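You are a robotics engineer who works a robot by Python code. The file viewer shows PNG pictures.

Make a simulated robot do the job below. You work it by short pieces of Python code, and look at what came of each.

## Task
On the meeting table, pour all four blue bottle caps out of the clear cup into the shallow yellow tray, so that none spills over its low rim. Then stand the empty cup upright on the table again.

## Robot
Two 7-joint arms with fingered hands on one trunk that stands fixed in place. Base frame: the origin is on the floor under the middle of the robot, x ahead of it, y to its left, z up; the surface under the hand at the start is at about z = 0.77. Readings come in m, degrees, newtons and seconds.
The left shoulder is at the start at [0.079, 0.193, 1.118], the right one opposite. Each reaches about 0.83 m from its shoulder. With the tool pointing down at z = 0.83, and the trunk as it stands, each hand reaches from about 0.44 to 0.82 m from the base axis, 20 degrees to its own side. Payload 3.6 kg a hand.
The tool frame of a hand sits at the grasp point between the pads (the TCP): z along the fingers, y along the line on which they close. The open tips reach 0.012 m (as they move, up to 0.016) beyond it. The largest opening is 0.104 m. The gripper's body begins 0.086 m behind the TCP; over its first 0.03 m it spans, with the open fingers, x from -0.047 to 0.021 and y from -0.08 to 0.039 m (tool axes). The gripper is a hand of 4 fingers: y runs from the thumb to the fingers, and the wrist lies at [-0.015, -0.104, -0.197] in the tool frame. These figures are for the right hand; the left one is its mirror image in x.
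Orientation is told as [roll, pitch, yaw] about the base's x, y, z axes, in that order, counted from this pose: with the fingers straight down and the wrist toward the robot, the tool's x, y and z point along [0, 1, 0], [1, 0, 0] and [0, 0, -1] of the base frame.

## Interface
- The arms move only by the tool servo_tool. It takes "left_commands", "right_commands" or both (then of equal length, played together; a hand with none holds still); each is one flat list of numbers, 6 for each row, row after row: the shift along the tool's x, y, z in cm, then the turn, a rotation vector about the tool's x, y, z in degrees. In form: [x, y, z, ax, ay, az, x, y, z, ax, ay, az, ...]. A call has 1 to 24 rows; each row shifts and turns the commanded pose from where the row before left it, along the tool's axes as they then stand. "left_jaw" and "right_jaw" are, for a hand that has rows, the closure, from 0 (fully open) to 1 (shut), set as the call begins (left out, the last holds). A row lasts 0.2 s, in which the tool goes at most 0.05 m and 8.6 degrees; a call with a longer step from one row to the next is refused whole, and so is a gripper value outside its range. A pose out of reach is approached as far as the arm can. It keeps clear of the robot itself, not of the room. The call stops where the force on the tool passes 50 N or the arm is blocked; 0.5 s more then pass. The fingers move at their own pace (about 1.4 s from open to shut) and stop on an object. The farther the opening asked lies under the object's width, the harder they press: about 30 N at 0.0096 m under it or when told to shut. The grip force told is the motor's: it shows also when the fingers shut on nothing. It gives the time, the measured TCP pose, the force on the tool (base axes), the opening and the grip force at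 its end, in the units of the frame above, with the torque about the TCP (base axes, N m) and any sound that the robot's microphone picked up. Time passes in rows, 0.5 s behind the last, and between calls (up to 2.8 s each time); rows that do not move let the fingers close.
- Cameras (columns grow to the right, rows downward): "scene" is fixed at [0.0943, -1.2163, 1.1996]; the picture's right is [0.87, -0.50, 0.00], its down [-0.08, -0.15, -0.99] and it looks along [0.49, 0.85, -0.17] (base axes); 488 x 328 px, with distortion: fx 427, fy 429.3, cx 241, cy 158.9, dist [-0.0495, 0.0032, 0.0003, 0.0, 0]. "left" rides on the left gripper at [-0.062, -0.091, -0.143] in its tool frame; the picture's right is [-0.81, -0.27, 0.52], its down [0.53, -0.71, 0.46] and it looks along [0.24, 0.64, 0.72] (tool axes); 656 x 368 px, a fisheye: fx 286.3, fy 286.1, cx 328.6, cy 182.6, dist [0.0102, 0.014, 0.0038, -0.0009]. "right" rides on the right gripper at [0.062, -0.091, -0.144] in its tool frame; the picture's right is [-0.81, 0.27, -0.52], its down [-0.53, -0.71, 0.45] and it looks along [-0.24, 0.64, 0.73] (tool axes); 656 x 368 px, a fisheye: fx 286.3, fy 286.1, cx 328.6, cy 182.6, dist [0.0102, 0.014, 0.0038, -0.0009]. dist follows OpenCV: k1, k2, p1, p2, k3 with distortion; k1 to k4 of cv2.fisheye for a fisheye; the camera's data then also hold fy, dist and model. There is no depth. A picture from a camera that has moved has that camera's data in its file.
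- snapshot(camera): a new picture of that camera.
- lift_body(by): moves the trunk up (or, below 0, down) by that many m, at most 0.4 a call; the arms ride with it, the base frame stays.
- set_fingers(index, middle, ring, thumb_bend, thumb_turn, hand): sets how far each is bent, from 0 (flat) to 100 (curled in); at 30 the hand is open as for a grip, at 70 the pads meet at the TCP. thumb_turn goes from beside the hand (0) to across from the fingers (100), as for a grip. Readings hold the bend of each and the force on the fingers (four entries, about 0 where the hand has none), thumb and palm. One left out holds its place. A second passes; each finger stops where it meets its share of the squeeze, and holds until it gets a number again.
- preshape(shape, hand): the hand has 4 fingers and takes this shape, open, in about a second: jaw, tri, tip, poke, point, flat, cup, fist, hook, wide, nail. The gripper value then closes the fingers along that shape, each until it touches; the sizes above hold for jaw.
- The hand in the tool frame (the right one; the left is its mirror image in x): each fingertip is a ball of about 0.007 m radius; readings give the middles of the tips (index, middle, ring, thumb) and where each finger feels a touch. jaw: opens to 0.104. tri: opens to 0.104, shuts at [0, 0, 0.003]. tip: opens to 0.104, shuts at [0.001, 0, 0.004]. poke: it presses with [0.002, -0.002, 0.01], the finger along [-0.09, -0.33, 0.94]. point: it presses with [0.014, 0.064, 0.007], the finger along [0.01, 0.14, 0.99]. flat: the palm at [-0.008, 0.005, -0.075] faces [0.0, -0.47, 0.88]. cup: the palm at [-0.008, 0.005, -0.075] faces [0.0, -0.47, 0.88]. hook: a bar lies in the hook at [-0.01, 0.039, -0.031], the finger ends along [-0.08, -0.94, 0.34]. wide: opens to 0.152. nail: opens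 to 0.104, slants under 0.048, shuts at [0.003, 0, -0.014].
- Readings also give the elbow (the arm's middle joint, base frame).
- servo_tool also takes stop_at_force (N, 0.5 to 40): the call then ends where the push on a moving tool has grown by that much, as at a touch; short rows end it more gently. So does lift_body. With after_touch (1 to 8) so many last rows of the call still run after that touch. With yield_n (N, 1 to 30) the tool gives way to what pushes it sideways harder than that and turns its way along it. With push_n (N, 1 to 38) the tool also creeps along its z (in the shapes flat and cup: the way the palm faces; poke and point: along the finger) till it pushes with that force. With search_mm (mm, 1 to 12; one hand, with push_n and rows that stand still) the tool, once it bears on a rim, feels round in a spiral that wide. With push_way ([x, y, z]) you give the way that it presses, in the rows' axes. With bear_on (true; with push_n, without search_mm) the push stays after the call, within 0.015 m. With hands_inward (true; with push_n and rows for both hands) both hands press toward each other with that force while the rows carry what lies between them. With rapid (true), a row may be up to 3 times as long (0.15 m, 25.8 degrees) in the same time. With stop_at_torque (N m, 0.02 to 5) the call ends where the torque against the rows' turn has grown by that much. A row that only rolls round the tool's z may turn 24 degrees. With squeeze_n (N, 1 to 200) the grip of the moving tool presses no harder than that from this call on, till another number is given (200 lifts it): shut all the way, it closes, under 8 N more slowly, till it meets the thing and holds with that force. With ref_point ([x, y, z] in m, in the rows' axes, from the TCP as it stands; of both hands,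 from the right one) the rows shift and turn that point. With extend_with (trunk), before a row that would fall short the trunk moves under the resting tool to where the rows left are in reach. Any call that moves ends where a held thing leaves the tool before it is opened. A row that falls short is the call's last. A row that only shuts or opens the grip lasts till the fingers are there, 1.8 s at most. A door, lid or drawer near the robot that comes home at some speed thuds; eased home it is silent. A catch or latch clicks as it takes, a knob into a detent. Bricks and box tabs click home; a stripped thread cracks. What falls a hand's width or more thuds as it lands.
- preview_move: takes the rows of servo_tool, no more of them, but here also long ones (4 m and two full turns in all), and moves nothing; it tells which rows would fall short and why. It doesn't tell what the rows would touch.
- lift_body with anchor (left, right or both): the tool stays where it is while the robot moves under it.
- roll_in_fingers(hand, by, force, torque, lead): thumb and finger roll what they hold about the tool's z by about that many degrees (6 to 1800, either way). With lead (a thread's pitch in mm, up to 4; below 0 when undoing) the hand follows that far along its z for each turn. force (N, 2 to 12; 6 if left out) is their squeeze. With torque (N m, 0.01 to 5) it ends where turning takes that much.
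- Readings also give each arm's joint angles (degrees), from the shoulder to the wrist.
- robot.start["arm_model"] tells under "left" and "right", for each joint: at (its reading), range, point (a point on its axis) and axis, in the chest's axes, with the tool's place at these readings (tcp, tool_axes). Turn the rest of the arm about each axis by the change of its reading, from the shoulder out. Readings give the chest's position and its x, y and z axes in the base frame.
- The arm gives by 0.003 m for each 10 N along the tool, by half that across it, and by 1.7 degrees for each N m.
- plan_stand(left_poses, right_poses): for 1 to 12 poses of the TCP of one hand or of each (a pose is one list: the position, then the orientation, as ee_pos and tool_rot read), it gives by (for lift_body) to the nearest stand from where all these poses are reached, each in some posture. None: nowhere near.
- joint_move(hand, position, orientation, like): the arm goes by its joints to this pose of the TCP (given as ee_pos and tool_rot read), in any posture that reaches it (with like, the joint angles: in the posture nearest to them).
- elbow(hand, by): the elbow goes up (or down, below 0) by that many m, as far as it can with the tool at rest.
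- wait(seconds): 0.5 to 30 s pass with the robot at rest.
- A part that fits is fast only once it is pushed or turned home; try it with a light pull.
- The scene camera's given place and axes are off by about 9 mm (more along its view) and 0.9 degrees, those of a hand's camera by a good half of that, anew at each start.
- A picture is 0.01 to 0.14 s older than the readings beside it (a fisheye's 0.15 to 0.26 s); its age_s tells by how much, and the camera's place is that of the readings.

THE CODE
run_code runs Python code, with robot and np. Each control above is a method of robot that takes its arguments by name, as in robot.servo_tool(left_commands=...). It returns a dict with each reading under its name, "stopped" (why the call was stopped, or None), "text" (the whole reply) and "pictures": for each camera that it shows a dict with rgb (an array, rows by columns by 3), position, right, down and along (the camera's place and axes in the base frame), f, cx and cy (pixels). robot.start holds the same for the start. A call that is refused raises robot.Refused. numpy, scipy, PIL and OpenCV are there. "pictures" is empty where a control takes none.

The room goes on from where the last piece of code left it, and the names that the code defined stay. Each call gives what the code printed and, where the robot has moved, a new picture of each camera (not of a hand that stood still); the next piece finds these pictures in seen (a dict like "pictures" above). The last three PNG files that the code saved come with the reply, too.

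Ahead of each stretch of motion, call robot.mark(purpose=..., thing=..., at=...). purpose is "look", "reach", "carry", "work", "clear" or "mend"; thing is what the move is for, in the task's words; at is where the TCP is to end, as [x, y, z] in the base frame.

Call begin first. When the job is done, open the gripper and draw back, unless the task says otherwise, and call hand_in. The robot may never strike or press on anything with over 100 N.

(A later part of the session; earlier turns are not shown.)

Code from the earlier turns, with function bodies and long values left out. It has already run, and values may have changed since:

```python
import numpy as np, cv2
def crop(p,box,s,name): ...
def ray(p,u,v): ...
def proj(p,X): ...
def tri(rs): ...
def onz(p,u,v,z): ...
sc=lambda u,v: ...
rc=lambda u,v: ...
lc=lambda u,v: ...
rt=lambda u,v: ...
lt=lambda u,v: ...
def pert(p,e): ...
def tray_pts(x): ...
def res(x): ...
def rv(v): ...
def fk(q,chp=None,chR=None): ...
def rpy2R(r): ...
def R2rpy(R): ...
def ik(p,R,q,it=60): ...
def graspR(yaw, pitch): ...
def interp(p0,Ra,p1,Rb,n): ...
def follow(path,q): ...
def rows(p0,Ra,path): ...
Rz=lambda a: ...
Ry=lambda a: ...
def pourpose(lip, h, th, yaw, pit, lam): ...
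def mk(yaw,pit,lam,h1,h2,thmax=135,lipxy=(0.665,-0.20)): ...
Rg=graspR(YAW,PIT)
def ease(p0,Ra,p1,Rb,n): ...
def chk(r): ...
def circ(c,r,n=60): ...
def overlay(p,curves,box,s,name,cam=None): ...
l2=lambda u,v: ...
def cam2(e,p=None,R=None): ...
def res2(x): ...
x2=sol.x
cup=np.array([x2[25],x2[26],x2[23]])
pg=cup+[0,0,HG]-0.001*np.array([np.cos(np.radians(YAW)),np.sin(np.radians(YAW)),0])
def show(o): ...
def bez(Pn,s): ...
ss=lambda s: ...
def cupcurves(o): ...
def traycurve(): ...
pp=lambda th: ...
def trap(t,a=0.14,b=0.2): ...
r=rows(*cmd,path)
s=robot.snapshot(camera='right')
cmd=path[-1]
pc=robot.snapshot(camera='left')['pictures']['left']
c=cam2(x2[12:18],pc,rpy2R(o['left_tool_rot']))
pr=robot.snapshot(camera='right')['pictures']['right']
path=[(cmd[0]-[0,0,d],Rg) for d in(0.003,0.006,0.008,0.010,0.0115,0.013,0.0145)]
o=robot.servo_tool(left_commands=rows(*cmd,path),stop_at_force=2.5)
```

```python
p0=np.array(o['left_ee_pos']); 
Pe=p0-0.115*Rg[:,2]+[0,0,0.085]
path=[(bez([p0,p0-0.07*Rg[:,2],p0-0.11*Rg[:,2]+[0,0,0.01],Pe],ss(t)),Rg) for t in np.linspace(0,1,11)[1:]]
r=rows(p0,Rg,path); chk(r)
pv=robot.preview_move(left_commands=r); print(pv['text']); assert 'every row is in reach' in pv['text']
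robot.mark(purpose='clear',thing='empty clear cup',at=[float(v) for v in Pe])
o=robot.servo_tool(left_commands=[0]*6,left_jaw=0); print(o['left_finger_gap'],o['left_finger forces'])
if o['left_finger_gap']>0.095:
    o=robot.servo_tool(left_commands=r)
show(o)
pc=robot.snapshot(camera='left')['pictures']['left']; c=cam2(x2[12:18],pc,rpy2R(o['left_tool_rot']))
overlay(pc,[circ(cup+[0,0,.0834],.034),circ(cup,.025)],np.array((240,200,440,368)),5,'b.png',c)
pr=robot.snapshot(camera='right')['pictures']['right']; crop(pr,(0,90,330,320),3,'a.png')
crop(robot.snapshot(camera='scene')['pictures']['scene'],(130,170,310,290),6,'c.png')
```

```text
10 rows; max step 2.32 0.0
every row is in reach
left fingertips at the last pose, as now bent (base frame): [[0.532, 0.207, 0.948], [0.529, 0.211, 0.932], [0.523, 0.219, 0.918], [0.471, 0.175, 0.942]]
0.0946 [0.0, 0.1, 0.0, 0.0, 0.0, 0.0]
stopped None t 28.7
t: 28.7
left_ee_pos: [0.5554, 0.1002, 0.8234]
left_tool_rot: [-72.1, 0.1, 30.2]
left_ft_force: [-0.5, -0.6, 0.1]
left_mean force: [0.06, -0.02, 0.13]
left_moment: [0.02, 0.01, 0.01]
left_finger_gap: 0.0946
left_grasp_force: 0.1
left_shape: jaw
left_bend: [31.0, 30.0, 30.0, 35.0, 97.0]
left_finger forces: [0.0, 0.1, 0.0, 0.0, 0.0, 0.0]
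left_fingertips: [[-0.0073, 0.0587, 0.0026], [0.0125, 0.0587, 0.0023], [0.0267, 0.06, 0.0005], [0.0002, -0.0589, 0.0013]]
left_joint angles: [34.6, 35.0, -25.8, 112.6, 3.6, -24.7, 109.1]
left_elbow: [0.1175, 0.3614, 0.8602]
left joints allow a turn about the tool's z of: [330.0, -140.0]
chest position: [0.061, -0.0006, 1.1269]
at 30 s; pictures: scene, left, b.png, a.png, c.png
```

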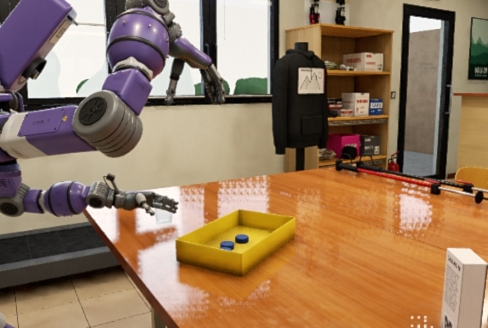

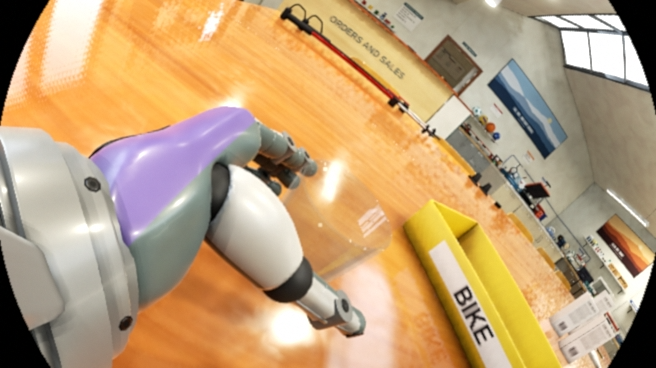

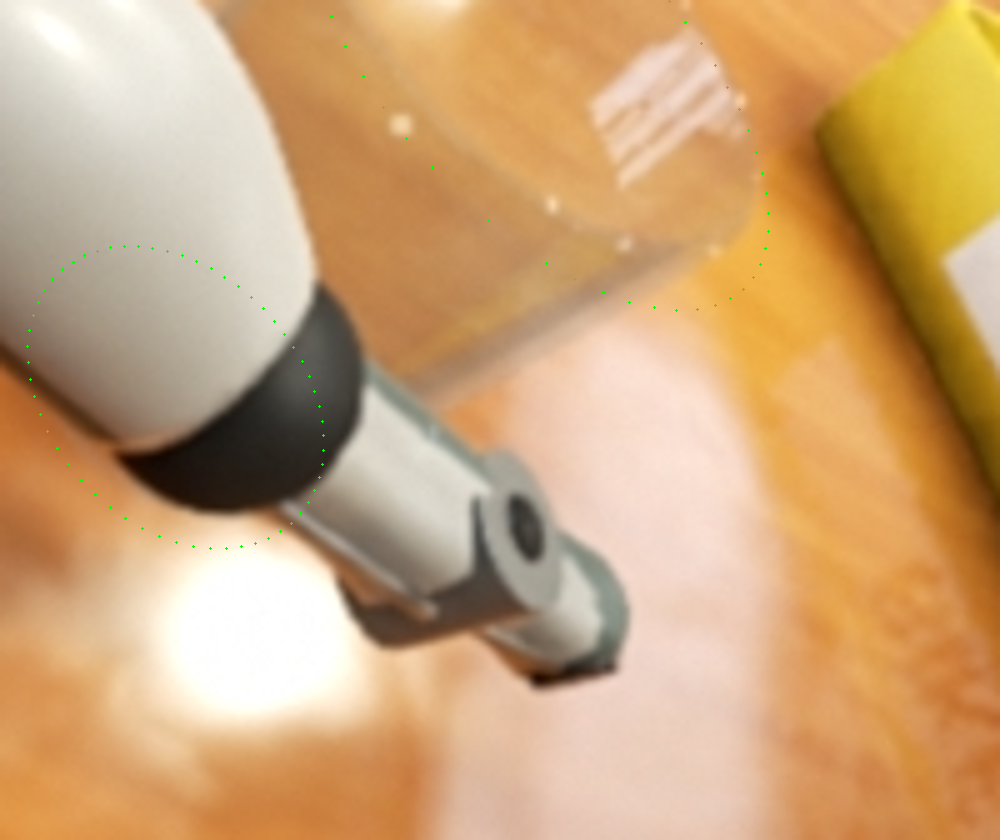

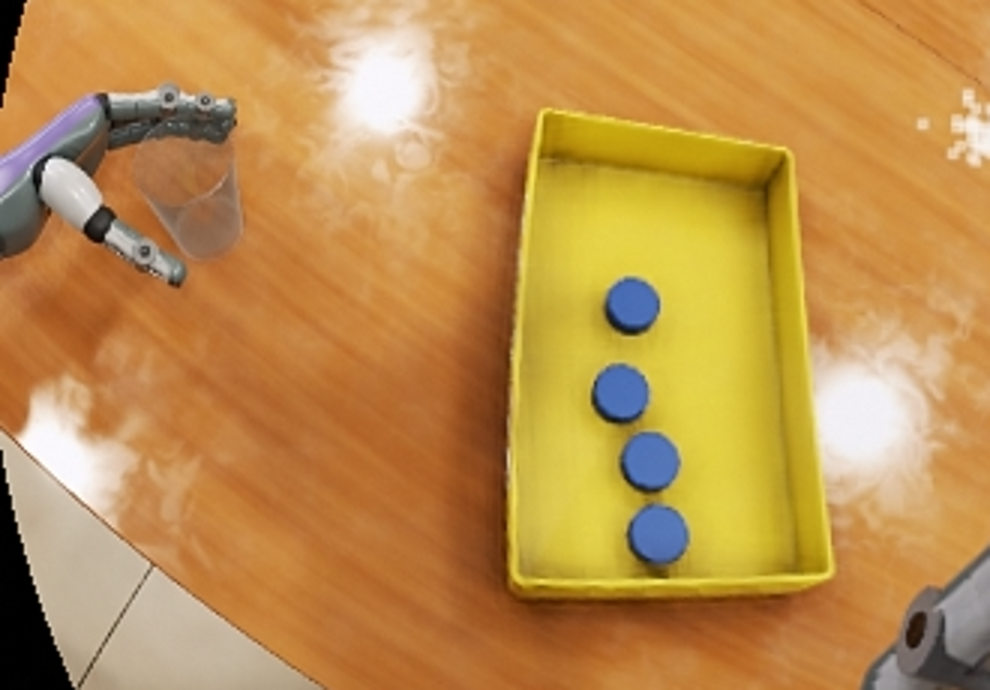

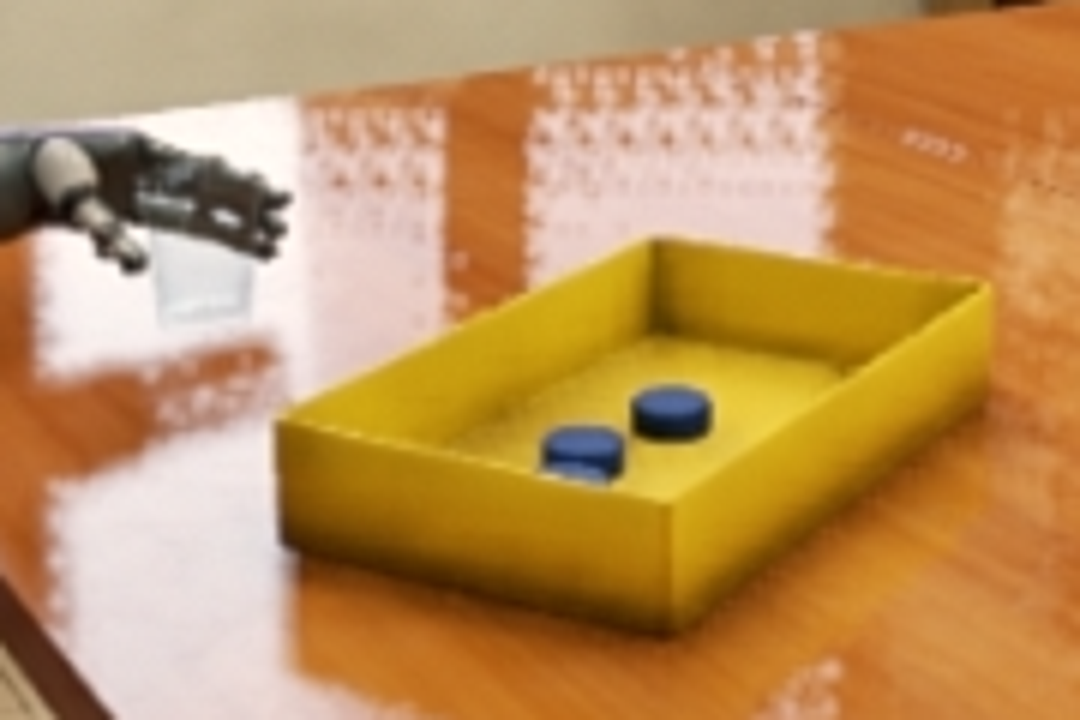

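```python
o=robot.servo_tool(left_commands=r); show(o)
pr=robot.snapshot(camera='right')['pictures']['right']; crop(pr,(0,90,330,320),3,'a.png')
crop(robot.snapshot(camera='scene')['pictures']['scene'],(130,170,310,290),6,'c.png')
```

```text
stopped None t 34.7
t: 34.7
left_ee_pos: [0.5005, 0.1956, 0.9432]
left_tool_rot: [-72.1, 0.1, 30.1]
left_ft_force: [-0.2, -0.5, -0.3]
left_moment: [0.0, 0.0, 0.01]
left_finger_gap: 0.0946
left_grasp_force: 0.1
left_shape: jaw
left_bend: [31.0, 30.0, 30.0, 35.0, 97.0]
left_finger forces: [0.1, 0.1, 0.0, 0.0, 0.0, 0.1]
left_fingertips: [[-0.0073, 0.0587, 0.0026], [0.0125, 0.0587, 0.0023], [0.0267, 0.06, 0.0005], [0.0002, -0.0589, 0.0013]]
left_joint angles: [17.9, 63.0, -2.0, 133.6, 19.5, -27.0, 120.4]
left_elbow: [0.0762, 0.4681, 0.971]
left joints allow a turn about the tool's z of: [360.0, -170.0]
chest position: [0.061, -0.0006, 1.1268]
at 36 s; pictures: scene, left, a.png, c.png
```

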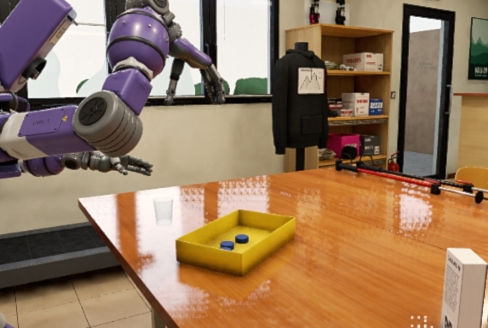

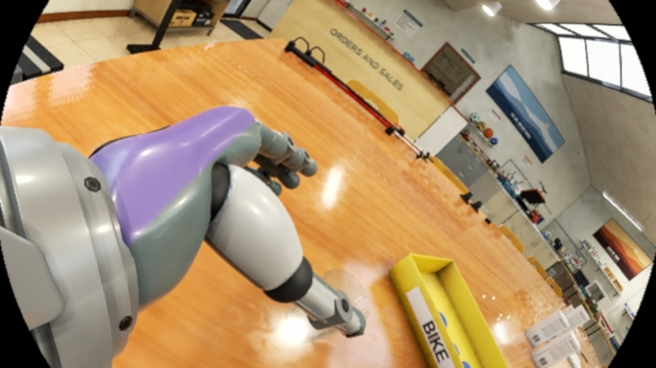

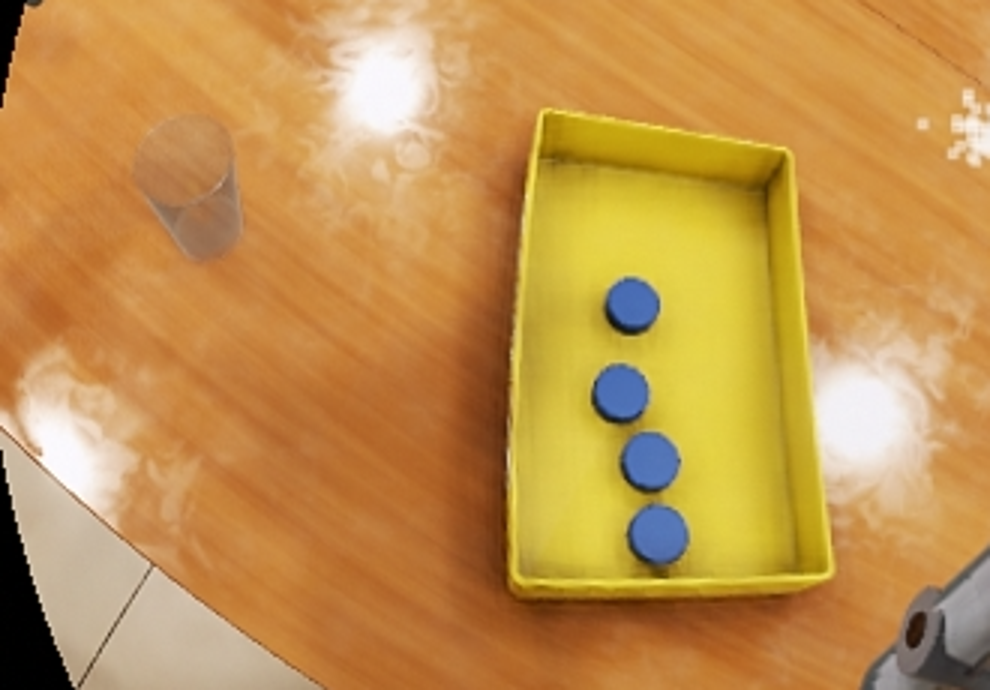

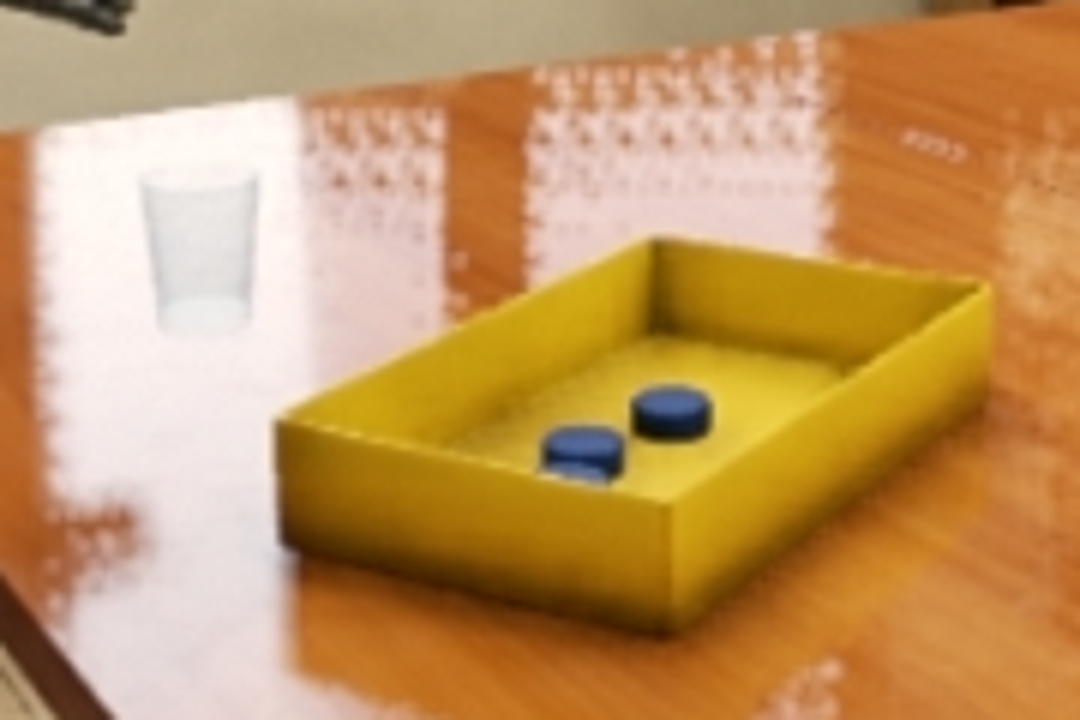

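Request:
hand_in()

```text
Handed in.
```

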